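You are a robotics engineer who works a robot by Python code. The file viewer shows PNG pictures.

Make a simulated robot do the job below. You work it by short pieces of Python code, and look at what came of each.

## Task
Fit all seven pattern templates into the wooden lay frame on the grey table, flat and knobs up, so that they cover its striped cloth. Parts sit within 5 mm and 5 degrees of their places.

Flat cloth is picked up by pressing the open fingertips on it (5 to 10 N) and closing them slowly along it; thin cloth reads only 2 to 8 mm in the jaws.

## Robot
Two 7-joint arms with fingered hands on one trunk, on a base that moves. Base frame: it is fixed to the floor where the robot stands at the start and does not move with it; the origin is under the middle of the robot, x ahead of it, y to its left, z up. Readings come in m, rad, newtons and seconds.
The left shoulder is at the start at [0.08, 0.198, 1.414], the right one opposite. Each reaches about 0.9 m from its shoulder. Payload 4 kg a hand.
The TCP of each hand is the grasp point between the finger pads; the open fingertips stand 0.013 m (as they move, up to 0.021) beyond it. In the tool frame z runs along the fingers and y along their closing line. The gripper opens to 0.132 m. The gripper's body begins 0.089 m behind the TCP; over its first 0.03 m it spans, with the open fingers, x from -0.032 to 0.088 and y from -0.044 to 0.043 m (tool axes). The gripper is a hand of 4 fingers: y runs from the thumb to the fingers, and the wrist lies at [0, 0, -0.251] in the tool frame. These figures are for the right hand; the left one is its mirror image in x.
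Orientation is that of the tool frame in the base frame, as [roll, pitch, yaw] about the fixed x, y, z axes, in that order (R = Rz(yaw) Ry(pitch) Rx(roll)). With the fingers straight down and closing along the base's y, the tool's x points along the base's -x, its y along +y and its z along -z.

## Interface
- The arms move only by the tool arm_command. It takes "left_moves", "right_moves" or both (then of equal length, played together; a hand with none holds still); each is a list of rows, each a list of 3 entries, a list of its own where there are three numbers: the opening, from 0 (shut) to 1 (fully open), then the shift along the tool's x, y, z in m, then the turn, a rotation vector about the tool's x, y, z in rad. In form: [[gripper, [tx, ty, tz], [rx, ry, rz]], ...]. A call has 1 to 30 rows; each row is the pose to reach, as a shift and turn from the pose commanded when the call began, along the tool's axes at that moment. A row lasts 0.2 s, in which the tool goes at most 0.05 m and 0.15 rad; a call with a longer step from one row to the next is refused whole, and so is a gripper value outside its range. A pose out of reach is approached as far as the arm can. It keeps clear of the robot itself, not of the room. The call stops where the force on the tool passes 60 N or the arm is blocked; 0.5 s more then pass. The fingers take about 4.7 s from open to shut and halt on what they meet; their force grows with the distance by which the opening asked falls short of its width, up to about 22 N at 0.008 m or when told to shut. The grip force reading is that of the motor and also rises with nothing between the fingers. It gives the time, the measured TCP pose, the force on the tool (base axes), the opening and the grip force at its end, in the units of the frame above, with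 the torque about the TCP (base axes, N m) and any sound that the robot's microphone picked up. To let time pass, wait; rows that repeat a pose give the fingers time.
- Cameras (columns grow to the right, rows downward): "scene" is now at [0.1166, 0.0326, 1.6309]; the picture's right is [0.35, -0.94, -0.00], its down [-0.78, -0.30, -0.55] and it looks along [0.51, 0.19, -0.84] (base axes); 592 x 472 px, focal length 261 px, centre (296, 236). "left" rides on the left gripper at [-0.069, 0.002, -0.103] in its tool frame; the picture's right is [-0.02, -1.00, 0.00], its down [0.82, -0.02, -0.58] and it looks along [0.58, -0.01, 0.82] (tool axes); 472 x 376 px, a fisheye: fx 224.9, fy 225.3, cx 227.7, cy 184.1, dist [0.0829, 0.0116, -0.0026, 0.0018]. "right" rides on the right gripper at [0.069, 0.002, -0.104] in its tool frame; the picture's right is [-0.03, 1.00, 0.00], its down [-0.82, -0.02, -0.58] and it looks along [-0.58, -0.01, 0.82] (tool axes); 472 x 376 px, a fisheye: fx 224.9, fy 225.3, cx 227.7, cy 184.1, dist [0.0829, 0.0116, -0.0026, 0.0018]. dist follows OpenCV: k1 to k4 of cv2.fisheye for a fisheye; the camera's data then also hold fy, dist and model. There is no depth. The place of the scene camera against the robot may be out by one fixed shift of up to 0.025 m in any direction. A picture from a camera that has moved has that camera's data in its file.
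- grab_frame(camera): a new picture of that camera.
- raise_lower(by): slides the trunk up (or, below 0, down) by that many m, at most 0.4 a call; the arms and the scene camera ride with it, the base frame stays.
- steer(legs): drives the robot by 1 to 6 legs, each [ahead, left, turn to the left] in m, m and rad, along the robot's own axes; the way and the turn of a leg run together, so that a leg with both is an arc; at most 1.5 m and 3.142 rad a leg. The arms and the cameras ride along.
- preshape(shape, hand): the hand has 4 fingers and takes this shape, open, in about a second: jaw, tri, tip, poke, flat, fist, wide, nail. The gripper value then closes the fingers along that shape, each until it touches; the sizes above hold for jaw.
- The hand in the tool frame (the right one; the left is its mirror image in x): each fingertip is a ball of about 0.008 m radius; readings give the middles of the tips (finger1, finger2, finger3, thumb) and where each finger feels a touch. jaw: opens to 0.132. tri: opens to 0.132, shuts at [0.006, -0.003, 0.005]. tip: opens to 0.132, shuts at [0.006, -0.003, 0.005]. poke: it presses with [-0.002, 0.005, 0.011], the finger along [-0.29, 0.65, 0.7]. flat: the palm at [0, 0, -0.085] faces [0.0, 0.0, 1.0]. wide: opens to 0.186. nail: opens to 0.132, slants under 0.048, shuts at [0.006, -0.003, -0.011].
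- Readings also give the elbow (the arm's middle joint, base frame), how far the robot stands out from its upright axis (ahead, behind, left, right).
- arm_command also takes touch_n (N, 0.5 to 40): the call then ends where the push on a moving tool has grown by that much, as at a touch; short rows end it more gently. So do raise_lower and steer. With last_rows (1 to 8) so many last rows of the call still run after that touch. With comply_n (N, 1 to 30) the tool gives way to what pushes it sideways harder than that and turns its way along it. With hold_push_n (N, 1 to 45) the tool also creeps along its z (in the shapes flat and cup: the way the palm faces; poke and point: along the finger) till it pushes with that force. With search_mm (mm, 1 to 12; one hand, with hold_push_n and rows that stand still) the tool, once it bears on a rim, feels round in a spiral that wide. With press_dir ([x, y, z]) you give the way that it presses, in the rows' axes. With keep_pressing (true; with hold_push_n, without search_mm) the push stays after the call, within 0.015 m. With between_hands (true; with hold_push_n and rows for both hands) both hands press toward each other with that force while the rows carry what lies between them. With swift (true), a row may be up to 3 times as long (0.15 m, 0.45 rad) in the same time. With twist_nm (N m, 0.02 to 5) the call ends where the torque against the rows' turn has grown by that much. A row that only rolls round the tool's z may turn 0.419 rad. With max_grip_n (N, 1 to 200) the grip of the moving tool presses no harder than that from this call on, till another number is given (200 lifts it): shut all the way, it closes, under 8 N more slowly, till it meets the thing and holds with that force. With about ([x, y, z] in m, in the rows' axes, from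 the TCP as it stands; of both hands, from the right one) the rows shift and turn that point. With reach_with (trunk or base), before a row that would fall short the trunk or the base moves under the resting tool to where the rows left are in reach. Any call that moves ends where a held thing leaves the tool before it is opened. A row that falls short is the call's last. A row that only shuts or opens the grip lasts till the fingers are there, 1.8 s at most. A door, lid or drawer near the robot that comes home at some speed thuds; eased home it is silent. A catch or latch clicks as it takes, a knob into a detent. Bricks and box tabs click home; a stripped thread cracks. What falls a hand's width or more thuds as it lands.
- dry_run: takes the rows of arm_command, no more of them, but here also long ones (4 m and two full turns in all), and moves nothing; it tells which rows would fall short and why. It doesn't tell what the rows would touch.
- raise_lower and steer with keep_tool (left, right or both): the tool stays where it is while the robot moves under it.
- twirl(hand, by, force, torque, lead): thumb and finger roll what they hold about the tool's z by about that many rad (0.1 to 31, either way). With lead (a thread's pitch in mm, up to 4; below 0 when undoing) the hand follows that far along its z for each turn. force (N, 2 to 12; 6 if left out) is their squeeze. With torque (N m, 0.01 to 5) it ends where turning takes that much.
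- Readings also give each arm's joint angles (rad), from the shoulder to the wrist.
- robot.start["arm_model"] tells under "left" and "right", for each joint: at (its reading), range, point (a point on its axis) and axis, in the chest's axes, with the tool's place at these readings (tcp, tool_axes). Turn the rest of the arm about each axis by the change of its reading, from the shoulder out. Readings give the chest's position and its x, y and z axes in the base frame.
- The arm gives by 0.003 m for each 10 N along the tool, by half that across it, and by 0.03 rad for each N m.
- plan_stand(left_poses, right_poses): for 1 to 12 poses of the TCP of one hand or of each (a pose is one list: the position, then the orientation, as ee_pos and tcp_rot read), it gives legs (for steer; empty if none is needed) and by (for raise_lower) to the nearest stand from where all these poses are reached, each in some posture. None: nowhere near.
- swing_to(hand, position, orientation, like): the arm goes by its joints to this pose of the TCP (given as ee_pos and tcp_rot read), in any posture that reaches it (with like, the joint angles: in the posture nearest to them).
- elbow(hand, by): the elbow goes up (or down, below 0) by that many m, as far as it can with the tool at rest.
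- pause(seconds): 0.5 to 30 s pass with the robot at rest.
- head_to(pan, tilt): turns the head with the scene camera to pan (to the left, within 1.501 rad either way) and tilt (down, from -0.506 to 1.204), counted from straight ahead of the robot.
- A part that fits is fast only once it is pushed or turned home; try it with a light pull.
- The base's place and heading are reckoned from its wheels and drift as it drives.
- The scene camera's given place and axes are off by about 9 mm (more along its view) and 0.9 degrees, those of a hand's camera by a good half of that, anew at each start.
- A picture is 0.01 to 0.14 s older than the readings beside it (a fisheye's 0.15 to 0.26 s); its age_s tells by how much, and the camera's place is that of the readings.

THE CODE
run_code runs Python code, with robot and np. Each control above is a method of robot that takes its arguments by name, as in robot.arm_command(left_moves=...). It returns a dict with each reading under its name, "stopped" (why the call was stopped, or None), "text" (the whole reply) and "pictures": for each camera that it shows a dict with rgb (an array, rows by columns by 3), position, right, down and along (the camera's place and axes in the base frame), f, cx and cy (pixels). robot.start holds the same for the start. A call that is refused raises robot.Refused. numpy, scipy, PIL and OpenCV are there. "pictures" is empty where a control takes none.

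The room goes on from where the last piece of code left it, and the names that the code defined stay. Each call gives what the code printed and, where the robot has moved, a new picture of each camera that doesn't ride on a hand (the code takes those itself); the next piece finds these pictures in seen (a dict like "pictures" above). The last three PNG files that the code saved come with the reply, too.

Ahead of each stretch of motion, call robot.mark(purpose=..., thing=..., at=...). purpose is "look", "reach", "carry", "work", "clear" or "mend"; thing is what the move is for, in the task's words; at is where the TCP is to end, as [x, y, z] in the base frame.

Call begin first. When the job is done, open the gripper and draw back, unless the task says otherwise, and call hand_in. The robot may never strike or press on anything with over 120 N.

Request:
begin()

```text
The code runs in /workdir/runs/start0.
time_s: 0.0
left_ee_pos: [0.3743, 0.2661, 0.9861]
left_tcp_rot: [3.141, 0.001, 3.14]
left_contact_force: [0.1, 0.7, 0.1]
left_wrist_torque: [-0.01, 0.03, 0.0]
left_grip_width: 0.1319
left_grip_force: 0.1
left_shape: jaw
left_fingertips: [[-0.0181, 0.0743, 0.0051], [0.0179, 0.0751, 0.0044], [0.0179, -0.074, 0.0049], [-0.0185, -0.0736, 0.0047]]
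left_joint angles: [0.229, -0.717, 1.232, 1.431, 1.011, -2.534, 2.353]
left_elbow: [0.0869, 0.2, 1.1605]
right_ee_pos: [0.3778, -0.0905, 1.0106]
right_tcp_rot: [-3.141, -0.001, 3.141]
right_contact_force: [0.2, 0.2, 0.7]
right_wrist_torque: [0.0, 0.02, 0.0]
right_grip_width: 0.1322
right_grip_force: 0.1
right_shape: jaw
right_fingertips: [[0.0182, 0.074, 0.0047], [-0.018, 0.0738, 0.0048], [-0.0188, -0.0733, 0.0059], [0.0178, -0.0742, 0.0053]]
right_joint angles: [-0.342, -0.592, 1.164, 1.478, 1.881, 2.822, 0.654]
right_elbow: [0.1063, -0.1899, 1.1516]
trunk travel left (down, up): [-0.824, 0.016]
robot x, y, heading: [-0.0018, 0.0025, 0.005]
stands out: [0.469, 0.275, 0.349, 0.299]
chest position: [0.001, 0.0016, 1.4145]
chest axes: [[1.0, 0.0, -0.0011], [0.0, 1.0, -0.0003], [0.0011, 0.0003, 1.0]]
head pan, tilt: [0.363, 0.993]
at 0 s; pictures: scene
```

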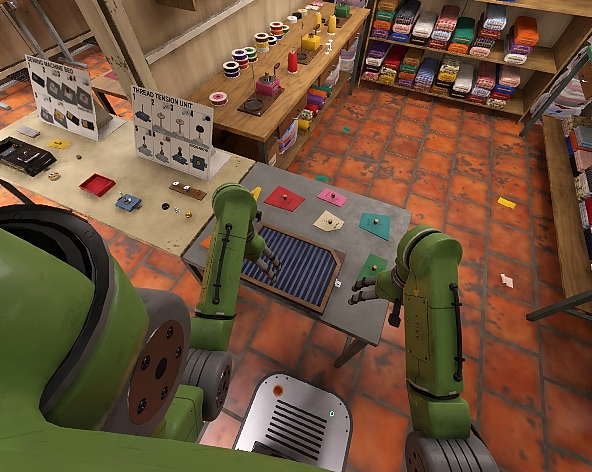

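```python
import numpy as np, cv2
from PIL import Image
print(robot.start.keys())
print({k:v for k,v in robot.start.items() if k not in ('pictures','text')})
P0={}
for c in ['scene','left','right']:
    r=robot.grab_frame(camera=c)
    p=r['pictures'][c]; P0[c]=p
    print(c,{k:v for k,v in p.items() if k!='rgb'})
    if c=='scene':
        im=Image.fromarray(p['rgb']).crop((170,150,430,360)).resize((1300,1050),Image.LANCZOS)
    else:
        im=Image.fromarray(p['rgb']).resize((472*3,376*3),Image.LANCZOS)
    im.save(f'{c}.png')
```

```text
dict_keys(['stopped', 'text', 'time_s', 'left_ee_pos', 'left_tcp_rot', 'left_contact_force', 'left_wrist_torque', 'left_grip_width', 'left_grip_force', 'left_shape', 'left_fingertips', 'left_joint angles', 'left_elbow', 'right_ee_pos', 'right_tcp_rot', 'right_contact_force', 'right_wrist_torque', 'right_grip_width', 'right_grip_force', 'right_shape', 'right_fingertips', 'right_joint angles', 'right_elbow', 'trunk travel left (down, up)', 'robot x, y, heading', 'stands out', 'chest position', 'chest axes', 'head pan, tilt', 'pictures', 'arm_model'])
{'stopped': None, 'time_s': 0.0, 'left_ee_pos': [0.3743, 0.2661, 0.9861], 'left_tcp_rot': [3.141, 0.001, 3.14], 'left_contact_force': [0.1, 0.7, 0.1], 'left_wrist_torque': [-0.01, 0.03, 0.0], 'left_grip_width': 0.1319, 'left_grip_force': 0.1, 'left_shape': 'jaw', 'left_fingertips': [[-0.0181, 0.0743, 0.0051], [0.0179, 0.0751, 0.0044], [0.0179, -0.074, 0.0049], [-0.0185, -0.0736, 0.0047]], 'left_joint angles': [0.229, -0.717, 1.232, 1.431, 1.011, -2.534, 2.353], 'left_elbow': [0.0869, 0.2, 1.1605], 'right_ee_pos': [0.3778, -0.0905, 1.0106], 'right_tcp_rot': [-3.141, -0.001, 3.141], 'right_contact_force': [0.2, 0.2, 0.7], 'right_wrist_torque': [0.0, 0.02, 0.0], 'right_grip_width': 0.1322,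 'right_grip_force': 0.1, 'right_shape': 'jaw', 'right_fingertips': [[0.0182, 0.074, 0.0047], [-0.018, 0.0738, 0.0048], [-0.0188, -0.0733, 0.0059], [0.0178, -0.0742, 0.0053]], 'right_joint angles': [-0.342, -0.592, 1.164, 1.478, 1.881, 2.822, 0.654], 'right_elbow': [0.1063, -0.1899, 1.1516], 'trunk travel left (down, up)': [-0.824, 0.016], 'robot x, y, heading': [-0.0018, 0.0025, 0.005], 'stands out': [0.469, 0.275, 0.349, 0.299], 'chest position': [0.001, 0.0016, 1.4145], 'chest axes': [[1.0, 0.0, -0.0011], [0.0, 1.0, -0.0003], [0.0011, 0.0003, 1.0]], 'head pan, tilt': [0.363, 0.993], 'arm_model': {'left': {'at': [0.22794, -0.71646, 1.2315, 1.431, 1.0102, -2.53422, 2.35323], 'range': [[-1.8675, 1.8675], [-1.15192, 2.16421], [-0.45379, 1.65806], [0.03491, 2.56563], [-2.86234, 2.86234], [-2.86234, 2.86234], [-3.00197, 3.00197]], 'point': [[0.0784, 0.1971, 0.1003], [0.0785, 0.1971, 0.0003], [-0.0288, 0.1722, -0.1265], [0.0824, 0.198, -0.2548], [0.1838, 0.2216, -0.2524], [0.3718, 0.2651, -0.1762], [0.3719, 0.2652, -0.2462]], 'axis': [[-0.0011, -0.0003, 1.0], [0.2259, -0.9742, 0.0], [0.2259, -0.9742, 0.0], [0.2259, -0.9742, 0.0], [-0.906, -0.2101, -0.3674], [-0.6117, -0.6145, 0.4983], [-0.0018, -0.0013, 1.0]], 'slides': [False, False, False, False, False, False, False], 'tcp': [0.3722, 0.2655, -0.4275], 'tool_axes': [[-1.0, 0.0005, -0.0017], [0.0005, 1.0, 0.0013], [0.0018, 0.0013, -1.0]]}, 'right': {'at': [-0.34261, -0.59167, 1.16466, 1.47864, 1.88199, 2.82272, 0.65397], 'range': [[-1.8675, 1.8675], [-1.15192, 2.16421], [-0.45379, 1.65806], [0.03491, 2.56563], [-2.86234, 2.86234], [-2.86234, 2.86234], [-3.00197, 3.00197]], 'point': [[0.0784, -0.198, 0.1002], [0.0785, -0.1979, 0.0002], [-0.0096, -0.2294, -0.1393], [0.1048, -0.1886, -0.2608], [0.202, -0.1539, -0.2475], [0.3752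, -0.0921, -0.1514], [0.3753, -0.0921, -0.2214]], 'axis': [[0.0011, 0.0003, -1.0], [0.336, -0.9419, 0.0001], [0.336, -0.9419, 0.0001], [0.336, -0.9419, 0.0001], [0.8347, 0.2978, 0.4633], [0.6881, 0.5269, -0.4988], [0.0015, 0.0005, -1.0]], 'slides': [False, False, False, False, False, False, False], 'tcp': [0.3756, -0.092, -0.4027], 'tool_axes': [[-1.0, 0.0001, -0.0015], [0.0001, 1.0, 0.0005], [0.0015, 0.0005, -1.0]]}}}
scene {'position': array([0.1166, 0.0326, 1.6309]), 'right': array([ 3.545e-01, -9.350e-01, -1.000e-04]), 'down': array([-0.7836, -0.297 , -0.5457]), 'along': array([ 0.5102,  0.1935, -0.838 ]), 'f': 261.0, 'cx': 296.0, 'cy': 236.0, 'age_s': 0.05}
left {'position': array([0.4435, 0.2666, 1.09  ]), 'right': array([ 2.670e-02, -9.997e-01,  1.000e-04]), 'down': array([-0.8157, -0.0218,  0.578 ]), 'along': array([-0.5777, -0.0155, -0.8161]), 'f': 224.9, 'cx': 227.7, 'cy': 184.1, 'fy': 225.3, 'dist': array([ 0.0829,  0.0116, -0.0026,  0.0018]), 'model': 'fisheye', 'age_s': 0.192}
right {'position': array([ 0.3088, -0.089 ,  1.113 ]), 'right': array([2.400e-02, 9.997e-01, 7.000e-04]), 'down': array([ 0.8162, -0.02  ,  0.5774]), 'along': array([ 0.5772, -0.0132, -0.8165]), 'f': 224.9, 'cx': 227.7, 'cy': 184.1, 'fy': 225.3, 'dist': array([ 0.0829,  0.0116, -0.0026,  0.0018]), 'model': 'fisheye', 'age_s': 0.193}
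at 0 s; pictures: scene.png, left.png, right.png
```

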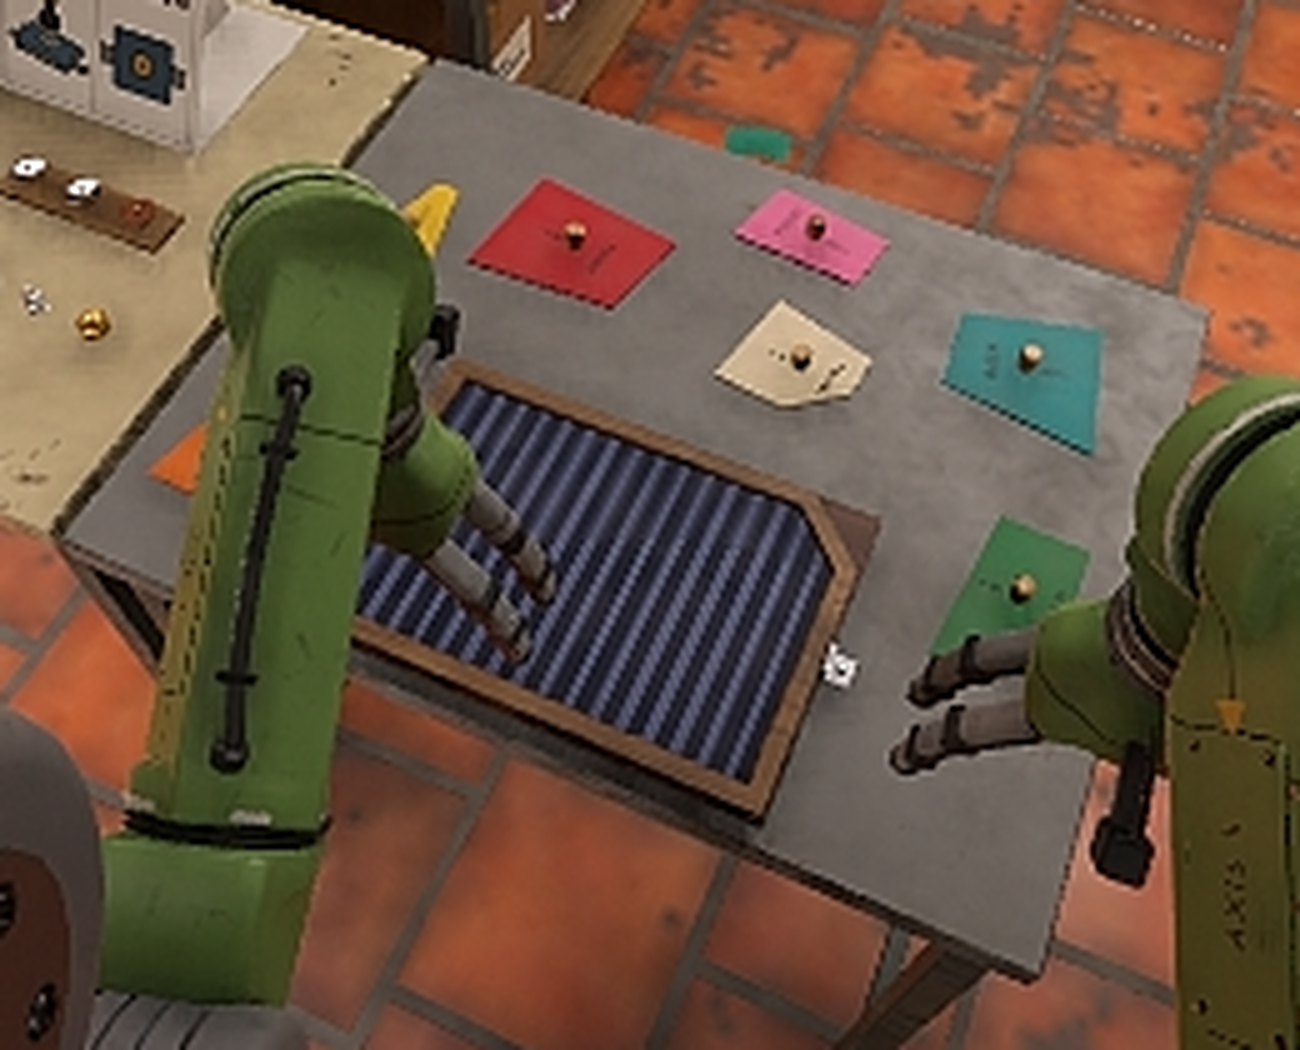

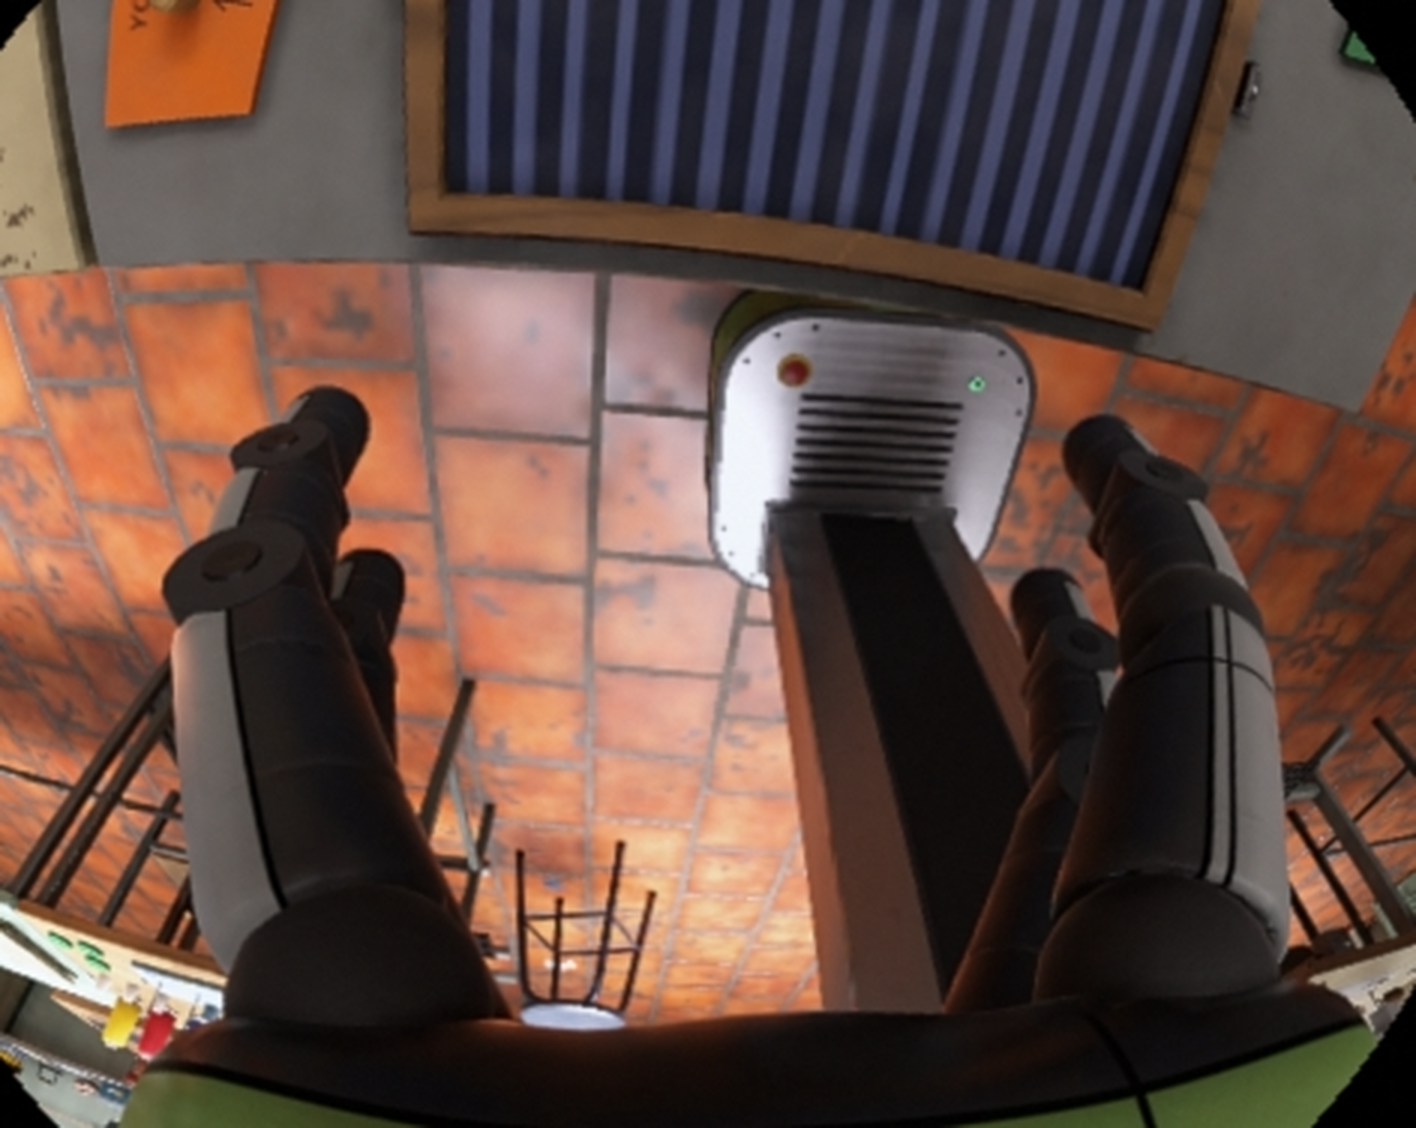

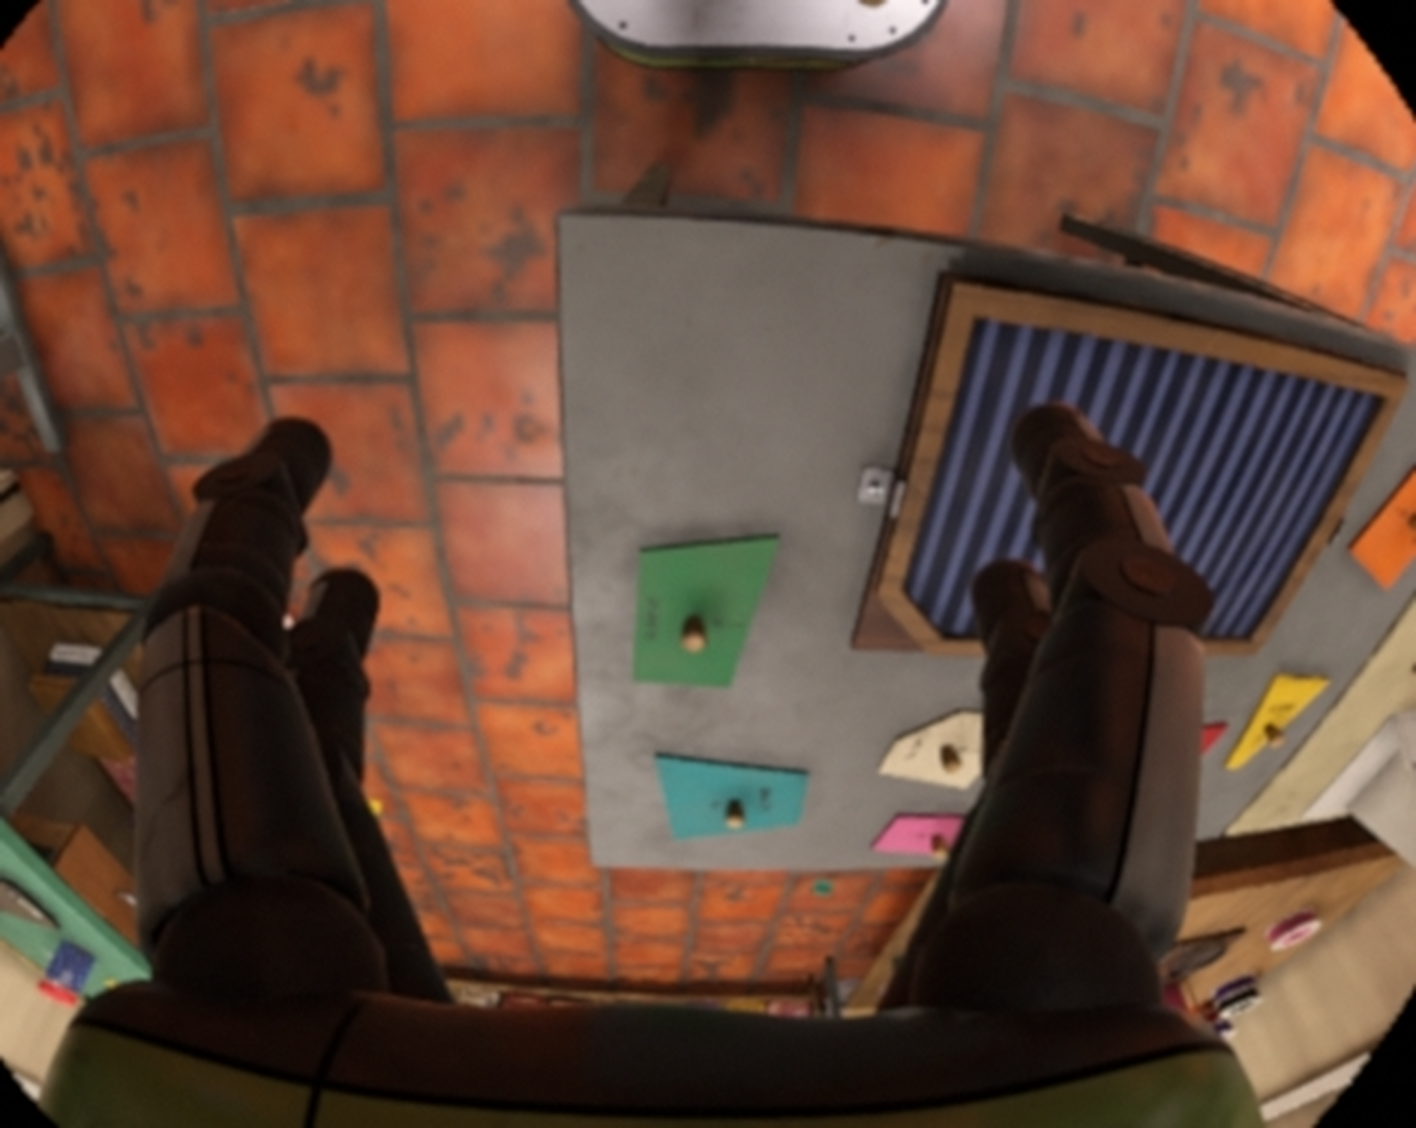

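```python
from scipy.spatial.transform import Rotation as Rot
from scipy.optimize import least_squares
def camR(p): return np.array([p['right'],p['down'],p['along']]).T
def proj(p,X):
    X=np.asarray(X,float); c=(X-p['position'])@camR(p)
    if 'dist' in p:
        r=np.hypot(c[...,0],c[...,1]); th=np.arctan2(r,c[...,2]); k=p['dist']
        td=th*(1+k[0]*th**2+k[1]*th**4+k[2]*th**6+k[3]*th**8)
        s=td/np.maximum(r,1e-9)
        return np.stack([p['f']*c[...,0]*s+p['cx'],p['fy']*c[...,1]*s+p['cy']],-1)
    return np.stack([p['f']*c[...,0]/c[...,2]+p['cx'],p['f']*c[...,1]/c[...,2]+p['cy']],-1)
def ray(p,uv):
    uv=np.asarray(uv,float)
    x=(uv[...,0]-p['cx'])/p['f']; y=(uv[...,1]-p['cy'])/p.get('fy',p['f'])
    if 'dist' in p:
        td=np.hypot(x,y); th=td.copy(); k=p['dist']
        for _ in range(20):
            th=th-(th*(1+k[0]*th**2+k[1]*th**4+k[2]*th**6+k[3]*th**8)-td)/(1+3*k[0]*th**2+5*k[1]*th**4+7*k[2]*th**6+9*k[3]*th**8)
        s=np.sin(th)/np.maximum(td,1e-9)
        d=np.stack([x*s,y*s,np.cos(th)],-1)
    else:
        d=np.stack([x,y,np.ones_like(x)],-1)
    d=d@camR(p).T
    return d/np.linalg.norm(d,axis=-1,keepdims=True)
def onz(p,uv,z):
    d=ray(p,uv); t=(z-p['position'][2])/d[...,2]
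    return p['position']+d*t[...,None]
def tri(obs):
    A=np.zeros((3,3));b=np.zeros(3)
    for p,uv in obs:
        d=ray(p,uv);M=np.eye(3)-np.outer(d,d);A+=M;b+=M@p['position']
    X=np.linalg.solve(A,b)
    return X,[np.round(proj(p,X)-uv,1) for p,uv in obs]
S=lambda x,y:(170+x/5-.5,150+y/5-.5)
H=lambda x,y:(x/3-.5,y/3-.5)
np.set_printoptions(precision=4,suppress=True,linewidth=160)
s,l,r_=P0['scene'],P0['left'],P0['right']
print('frame NR',tri([(s,S(757,815)),(l,H(1152,328)),(r_,H(953,280))]))
print('frame NR lr',tri([(l,H(1152,328)),(r_,H(953,280))]))
print('table NR',tri([(s,S(1038,975)),(l,H(1357,411)),(r_,H(560,213))]))
print('frame NL',tri([(l,H(410,230)),(r_,H(1405,378))]))
print('table FR',tri([(s,S(1210,313)),(r_,H(593,865))]))
print('green c',tri([(s,S(1003,516)),(r_,H(731,687))]))
print('green c',tri([(s,S(1089,552)),(r_,H(635,681))]))
print('green knob',tri([(s,S(1023,583)),(r_,H(693,640))]))
print('teal knob',tri([(s,S(1033,353)),(r_,H(735,820))]))
print('teal c',tri([(s,S(1093,457)),(r_,H(656,755))]))
print('orange c',tri([(s,S(150,472)),(l,H(106,127))]))
def ortho(p,z,x0=0.25,x1=0.9,y0=-0.2,y1=0.65,res=0.0007):
    xs=np.arange(x1,x0,-res); ys=np.arange(y1,y0,-res)
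    X,Y=np.meshgrid(xs,ys,indexing='ij')
    uv=proj(p,np.stack([X,Y,np.full_like(X,z)],-1)).astype(np.float32)
    return cv2.remap(p['rgb'],uv[...,0],uv[...,1],cv2.INTER_CUBIC)
```

```text
frame NR (array([0.3775, 0.0411, 0.7992]), [array([1.6, 1. ]), array([-1.7, -0.2]), array([2.9, 1.4])])
frame NR lr (array([0.3766, 0.037 , 0.7975]), [array([-0.2,  0.4]), array([-0.2,  0.4])])
table NR (array([ 0.3479, -0.1439,  0.7918]), [array([0.9, 0.6]), array([-0.6,  0.7]), array([1.8, 1.7])])
frame NL (array([0.4038, 0.384 , 0.7934]), [array([ 0.4, -1.2]), array([ 0.6, -0.6])])
table FR (array([ 0.9175, -0.1851,  0.7773]), [array([2.1, 0.5]), array([ 2.9, -0.3])])
green c (array([ 0.6748, -0.0604,  0.7647]), [array([ 0.8, -0.2]), array([ 1.2, -0.7])])
green c (array([ 0.6661, -0.129 ,  0.7655]), [array([1.4, 0.1]), array([ 2.2, -0.6])])
green knob (array([ 0.6219, -0.0867,  0.7691]), [array([ 1.2, -0.2]), array([ 1.9, -1. ])])
teal knob (array([ 0.8181, -0.052 ,  0.7875]), [array([ 1.5, -0.1]), array([ 2.1, -0.9])])
teal c (array([ 0.7483, -0.1171,  0.7697]), [array([1.5, 0.1]), array([ 2.2, -0.7])])
orange c (array([0.4725, 0.5643, 0.7667]), [array([0.5, 1.1]), array([-2.9, -1.1])])
at 0 s; pictures: none, as the robot has not moved
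```

```python
for c in ['scene','left','right']:
    Image.fromarray(ortho(P0[c],0.78,0.3,1.0,-0.22,0.68,0.0007)).save(f'{c}.png')
```

```text
at 0 s; pictures: scene.png, left.png, right.png
```

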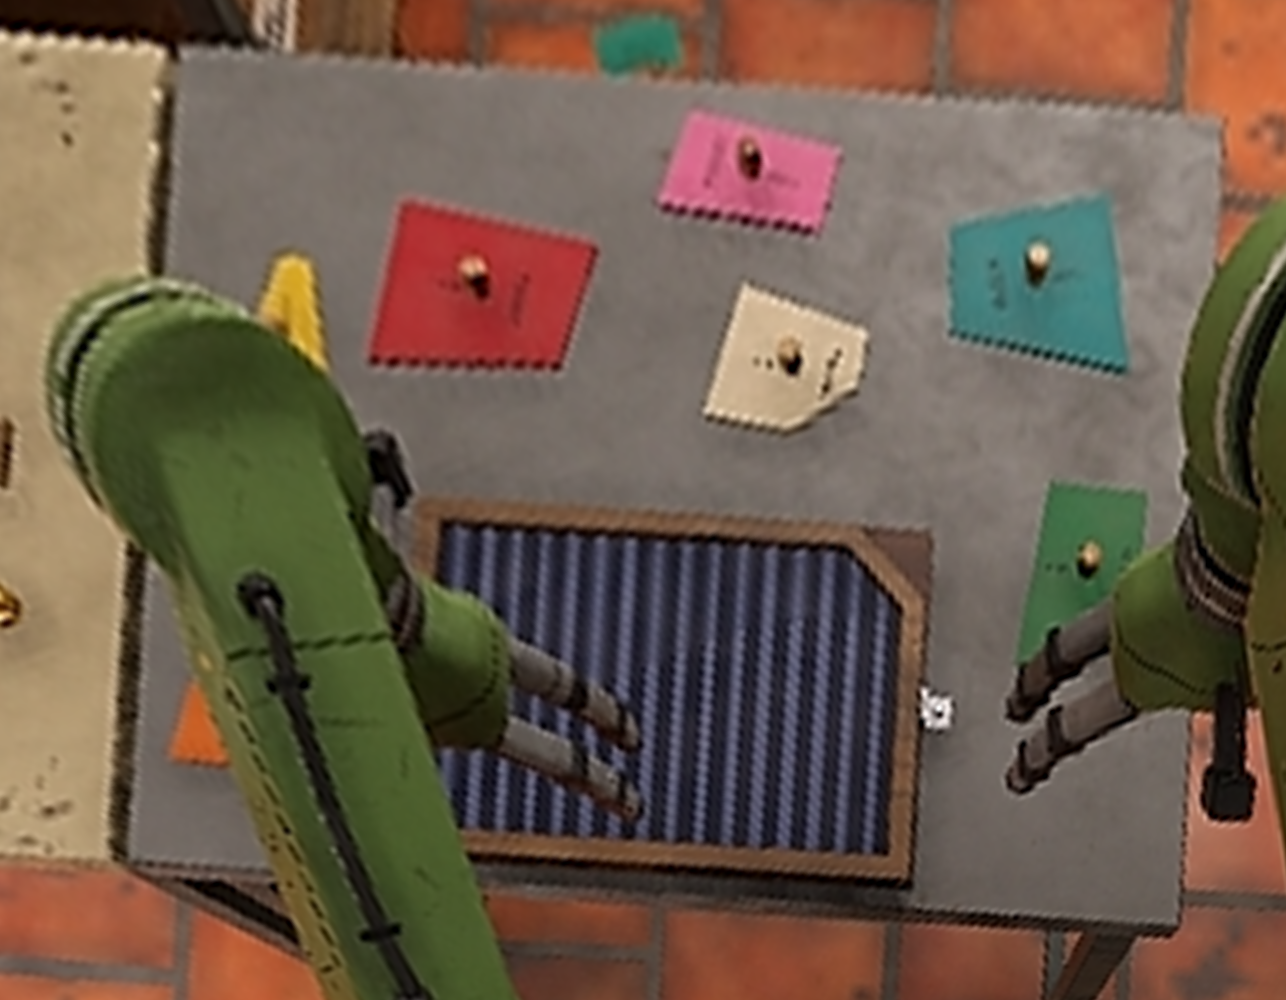

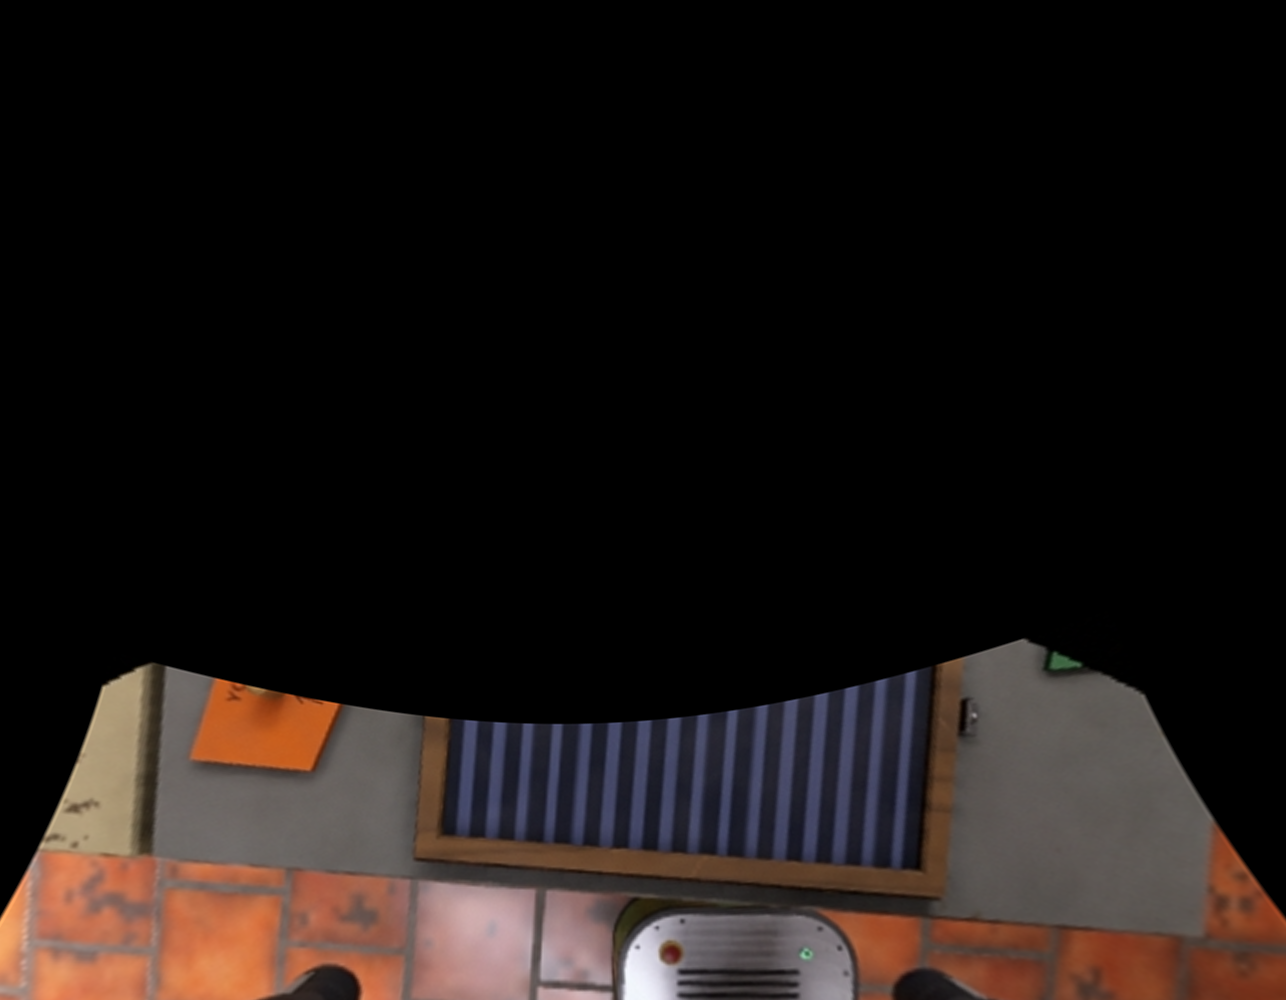

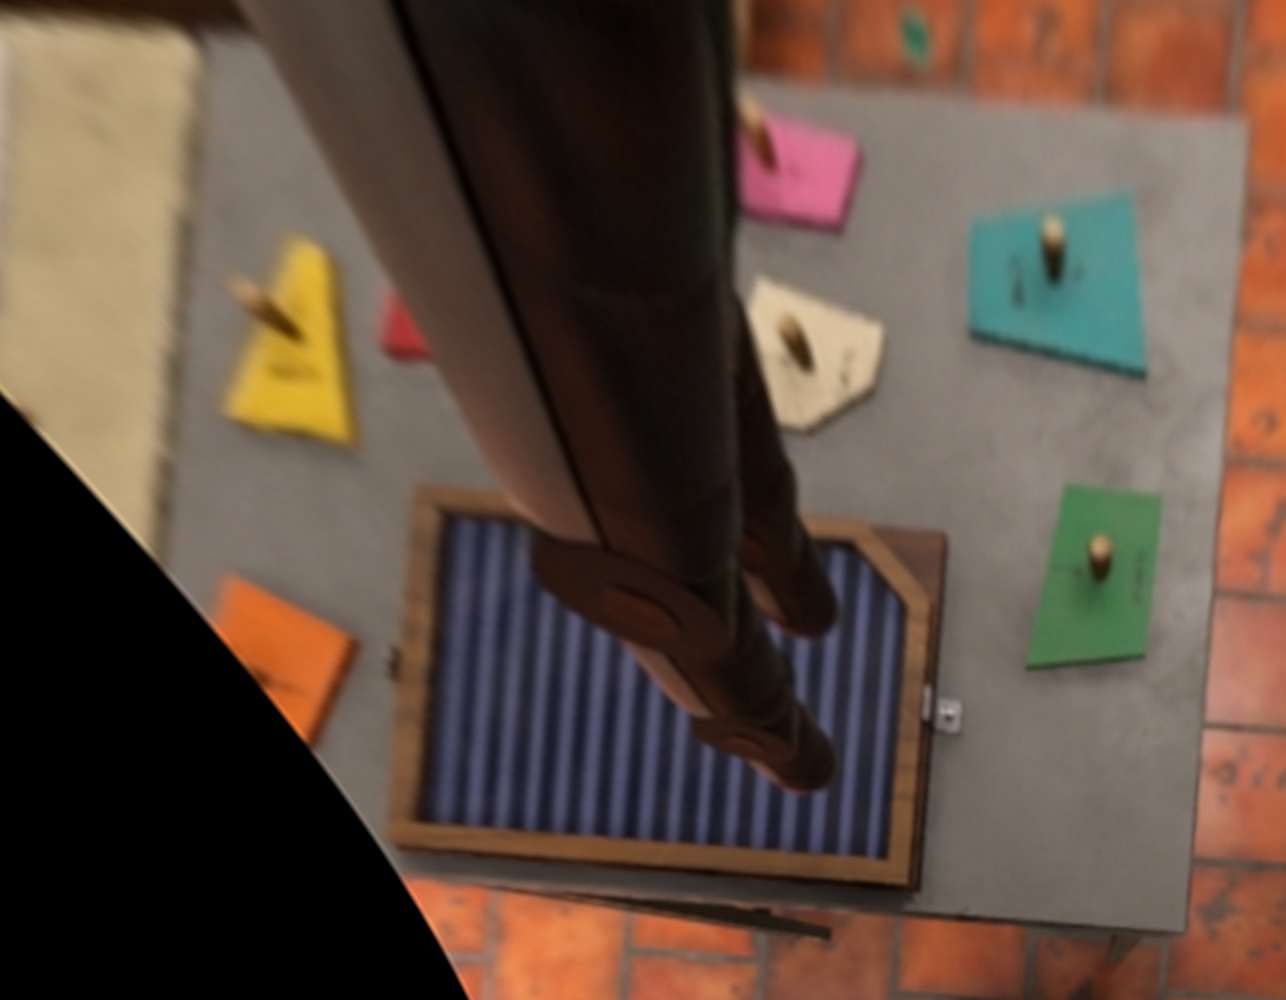

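```python
Xb,e=tri([(s,(277,391)),(l,H(795,370))]); print('button',Xb,e)
Xg,e=tri([(s,(332,413.5)),(l,H(977,384))]); print('green led',Xg,e)
zb=Xg[2]
for nm,uv in dict(colL=(770,505),colR=(955,512),front=(880,312),left=(712,470),right=(1035,400),frontlow=(770,292)).items(): print(nm,onz(l,H(*uv),zb))
print('base front in right cam',onz(r_,H(750,50),zb),onz(r_,H(750,68),zb),onz(r_,H(750,68),0.1))
print('leg NR foot',onz(r_,H(660,168),0),onz(s,(337,365),0),'leg NL foot',onz(r_,H(1065,222),0))
knob0=dict(green=(0.598,-0.09),orange=(0.52,0.49),cream=(0.745,0.12),red=(0.80,0.34),yellow=(0.765,0.475),teal=(0.81,-0.055),pink=(0.88,0.145))
tgt0=dict(green=(0.60,0.33),orange=(0.59,0.19),cream=(0.58,0.085),red=(0.48,0.33),yellow=(0.50,0.26),teal=(0.46,0.175),pink=(0.455,0.09))
def pose(xy,z,yaw): return [xy[0],xy[1],z,np.pi,0,yaw]
Lp=[pose(d[k],0.81,np.pi-1.5) for k in ['orange','red','yellow'] for d in (knob0,tgt0)]
Rp=[pose(d[k],0.81,np.pi) for k in ['green','teal','pink','cream'] for d in (knob0,tgt0)]
print(robot.plan_stand(left_poses=Lp,right_poses=Rp)['text'])
Image.fromarray(s['rgb']).resize((592*2,472*2),Image.LANCZOS).save('scene.png')
```

```text
button [0.1447 0.1246 0.2619] [array([ 2.2, -0.6]), array([-2.2,  1.3])]
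green led [ 0.1495 -0.1251  0.2762] [array([ 1.1, -0.6]), array([-1.1,  0.7])]
colL [-0.0451  0.1327  0.2762]
colR [-0.0466 -0.1453  0.2762]
front [0.2378 0.0204 0.2762]
left [0.0082 0.2175 0.2762]
right [ 0.1373 -0.221   0.2762]
frontlow [0.2539 0.1591 0.2762]
base front in right cam [ 0.2273 -0.0147  0.2762] [ 0.2471 -0.0147  0.2762] [0.2341 0.0009 0.1   ]
leg NR foot [ 0.3741 -0.1273  0.    ] [ 0.3795 -0.1149  0.    ] leg NL foot [0.4325 0.5457 0.    ]
legs: [[0.375, 0.225, 0.0], [0.0, 0.0, -0.262]]
by: 0.0
at 0 s; pictures: scene, scene.png
```

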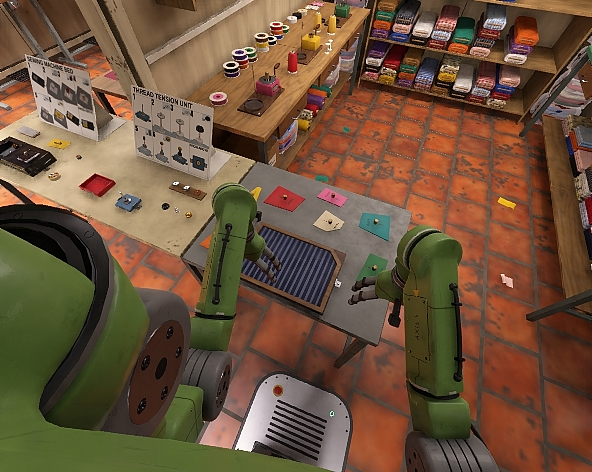

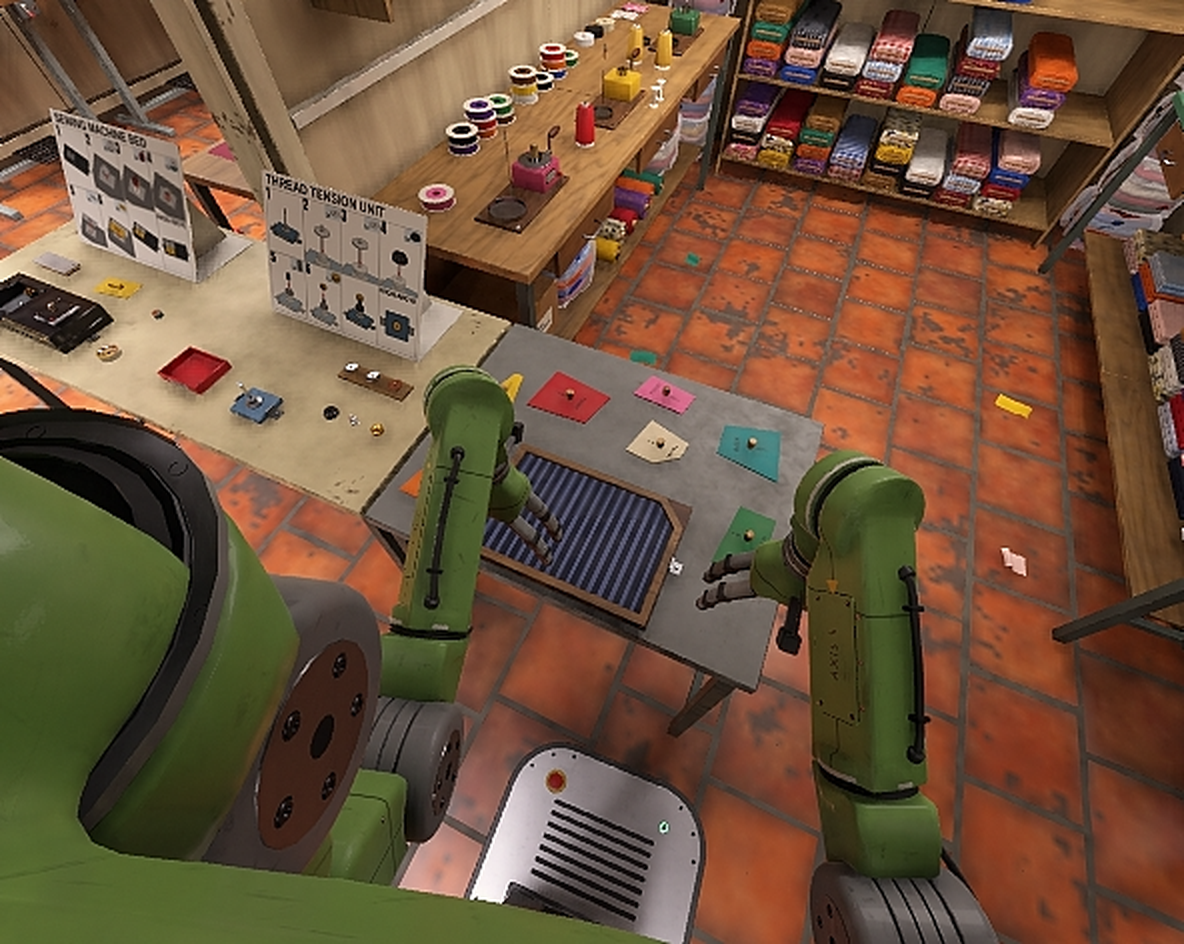

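```python
AM=robot.start['arm_model']
def fk(h,q):
    m=AM[h]; R=np.eye(3); t=np.zeros(3); pts=[]
    for i in range(7):
        a=np.array(m['axis'][i]); a/=np.linalg.norm(a); p=np.array(m['point'][i])
        pts.append(R@p+t)
        Ri=Rot.from_rotvec(a*(q[i]-m['at'][i])).as_matrix()
        t=R@(p-Ri@p)+t; R=R@Ri
    return R@np.array(m['tcp'])+t, R@np.array(m['tool_axes']).T, np.array(pts)
def Rdown(yaw): return Rot.from_euler('xyz',[np.pi,0,yaw]).as_matrix()
# planar reach map (tool straight down): radius from shoulder axis vs height below chest
m=AM['right']; rg=np.array(m['range'])
pts=np.array(m['point']); a=np.array(m['axis'][1]); e=np.array([-a[1],a[0],0])
P2=np.array([[ (p-pts[1])@e,(p-pts[1])[2]] for p in pts]); Z=P2[:,0]+1j*P2[:,1]
fa=np.array(m['axis'][4]); fel=np.arctan2(fa[2],fa@e)
mg=0.08
q2,q3,q4=np.meshgrid(*[np.linspace(rg[i,0]+mg,rg[i,1]-mg,110) for i in (1,2,3)],indexing='ij')
d2=q2-m['at'][1]; d3=d2+q3-m['at'][2]; d4=d3+q4-m['at'][3]
E=(Z[2]-Z[1])*np.exp(1j*d2)+(Z[3]-Z[2])*np.exp(1j*d3)
W=E+(Z[5]-Z[3])*np.exp(1j*d4)
ok=(fel+d4<np.radians(26))&(fel+d4>np.radians(-75))
for dz in np.arange(-0.40,0.01,0.04):
    k=ok&(abs(W.imag-dz)<0.005)&(W.real>0)
    print(round(dz,2),'chest z for tcp .81:',round(0.81+0.251-dz,3),'r range',W.real[k].min().round(3),W.real[k].max().round(3))
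for bx,by in [(0.22,0.21),(0.25,0.21),(0.25,0.24)]:
    print(bx,by)
    for k in knob0:
        print('  ',k,[ (h,np.hypot(knob0[k][0]-bx-0.08,knob0[k][1]-by-sy).round(3),np.hypot(tgt0[k][0]-bx-0.08,tgt0[k][1]-by-sy).round(3)) for h,sy in (('L',0.198),('R',-0.198))])
```

```text
-0.4 chest z for tcp .81: 1.461 r range 0.0 0.512
-0.36 chest z for tcp .81: 1.421 r range 0.0 0.54
-0.32 chest z for tcp .81: 1.381 r range 0.0 0.565
-0.28 chest z for tcp .81: 1.341 r range 0.008 0.585
-0.24 chest z for tcp .81: 1.301 r range 0.051 0.603
-0.2 chest z for tcp .81: 1.261 r range 0.076 0.617
-0.16 chest z for tcp .81: 1.221 r range 0.095 0.628
-0.12 chest z for tcp .81: 1.181 r range 0.236 0.637
-0.08 chest z for tcp .81: 1.141 r range 0.403 0.643
-0.04 chest z for tcp .81: 1.101 r range 0.446 0.646
-0.0 chest z for tcp .81: 1.061 r range 0.478 0.647
0.22 0.21
   green [('L', np.float64(0.58), np.float64(0.31)), ('R', np.float64(0.315), np.float64(0.437))]
   orange [('L', np.float64(0.235), np.float64(0.363)), ('R', np.float64(0.526), np.float64(0.34))]
   cream [('L', np.float64(0.53), np.float64(0.427)), ('R', np.float64(0.458), np.float64(0.289))]
   red [('L', np.float64(0.505), np.float64(0.196)), ('R', np.float64(0.598), np.float64(0.365))]
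   yellow [('L', np.float64(0.47), np.float64(0.249)), ('R', np.float64(0.656), np.float64(0.319))]
   teal [('L', np.float64(0.689), np.float64(0.283)), ('R', np.float64(0.514), np.float64(0.228))]
   pink [('L', np.float64(0.637), np.float64(0.354)), ('R', np.float64(0.595), np.float64(0.174))]
0.25 0.21
   green [('L', np.float64(0.566), np.float64(0.281)), ('R', np.float64(0.287), np.float64(0.417))]
   orange [('L', np.float64(0.207), np.float64(0.339)), ('R', np.float64(0.514), np.float64(0.315))]
   cream [('L', np.float64(0.505), np.float64(0.408)), ('R', np.float64(0.429), np.float64(0.26))]
   red [('L', np.float64(0.475), np.float64(0.169)), ('R', np.float64(0.573), np.float64(0.352))]
   yellow [('L', np.float64(0.44), np.float64(0.225)), ('R', np.float64(0.635), np.float64(0.301))]
   teal [('L', np.float64(0.667), np.float64(0.267)), ('R', np.float64(0.485), np.float64(0.208))]
   pink [('L', np.float64(0.61), np.float64(0.342)), ('R', np.float64(0.566), np.float64(0.147))]
0.25 0.24
   green [('L', np.float64(0.592), np.float64(0.291)), ('R', np.float64(0.299), np.float64(0.395))]
   orange [('L', np.float64(0.197), np.float64(0.359)), ('R', np.float64(0.487), np.float64(0.299))]
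   cream [('L', np.float64(0.523), np.float64(0.433)), ('R', np.float64(0.422), np.float64(0.254))]
   red [('L', np.float64(0.48), np.float64(0.185)), ('R', np.float64(0.557), np.float64(0.325))]
   yellow [('L', np.float64(0.437), np.float64(0.246)), ('R', np.float64(0.614), np.float64(0.276))]
   teal [('L', np.float64(0.688), np.float64(0.293)), ('R', np.float64(0.49), np.float64(0.186))]
   pink [('L', np.float64(0.623), np.float64(0.37)), ('R', np.float64(0.56), np.float64(0.134))]
at 0 s; pictures: none, as the robot has not moved
```

```python
import pickle
SHOTS=[]
ST=dict(robot.start)
def upd(r):
    for k,v in r.items():
        if k not in('pictures','text'): ST[k]=v
    return r
def addshot(c,p,st,tag,stand):
    d=dict(p); d['cam']=c; d['tag']=tag; d['stand']=stand
    d['st']={k:v for k,v in st.items() if k not in('pictures','text','arm_model')}
    SHOTS.append(d); return d
for c in P0: addshot(c,P0[c],robot.start,'start',0)
def shot(c,tag,save=True):
    r=upd(robot.grab_frame(camera=c)); d=addshot(c,r['pictures'][c],ST,tag,1)
    if save:
        k=2 if c=='scene' else 3
        Image.fromarray(d['rgb']).resize((d['rgb'].shape[1]*k,d['rgb'].shape[0]*k),Image.LANCZOS).save(f'{c}.png')
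    print('shot',len(SHOTS)-1,c,tag)
    return d
robot.mark(purpose='reach',thing='pattern templates on the grey table',at=[0.628,0.12,1.01])
r=upd(robot.steer(legs=[[0.09,0.21,0],[0.16,0,0]]))
print(r['text'])
for c in ['left','right']: shot(c,'stand_high')
shot('scene','stand_high',False);
```

```text
time_s: 4.1
left_ee_pos: [0.6288, 0.4796, 0.985]
left_tcp_rot: [-3.141, -0.003, -3.135]
left_contact_force: [0.1, 0.9, -0.1]
left_wrist_torque: [0.0, 0.03, -0.03]
left_grip_width: 0.1319
left_grip_force: 0.0
left_shape: jaw
left_fingertips: [[-0.0181, 0.0743, 0.0051], [0.0179, 0.0751, 0.0044], [0.0179, -0.074, 0.0049], [-0.0185, -0.0736, 0.0047]]
left_joint angles: [0.227, -0.691, 1.201, 1.461, 1.054, -2.59, 2.398]
left_elbow: [0.3389, 0.4123, 1.1505]
right_ee_pos: [0.6344, 0.1219, 1.0104]
right_tcp_rot: [3.141, -0.005, -3.134]
right_contact_force: [0.7, -0.7, -0.5]
right_wrist_torque: [0.01, 0.01, 0.04]
right_grip_width: 0.1322
right_grip_force: 0.0
right_shape: jaw
right_fingertips: [[0.0182, 0.074, 0.0047], [-0.018, 0.0738, 0.0048], [-0.0188, -0.0733, 0.0059], [0.0178, -0.0742, 0.0053]]
right_joint angles: [-0.342, -0.611, 1.206, 1.452, 1.888, 2.817, 0.66]
right_elbow: [0.3628, 0.0252, 1.1524]
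trunk travel left (down, up): [-0.82, 0.02]
robot x, y, heading: [0.2561, 0.2118, 0.003]
stands out: [0.471, 0.275, 0.349, 0.3]
chest position: [0.2578, 0.2116, 1.4098]
chest axes: [[1.0, 0.0067, -0.0027], [-0.0067, 1.0, -0.0002], [0.0027, 0.0002, 1.0]]
head pan, tilt: [0.363, 0.993]
shot 3 left stand_high
shot 4 right stand_high
shot 5 scene stand_high
at 4 s; pictures: scene, left.png, right.png
```

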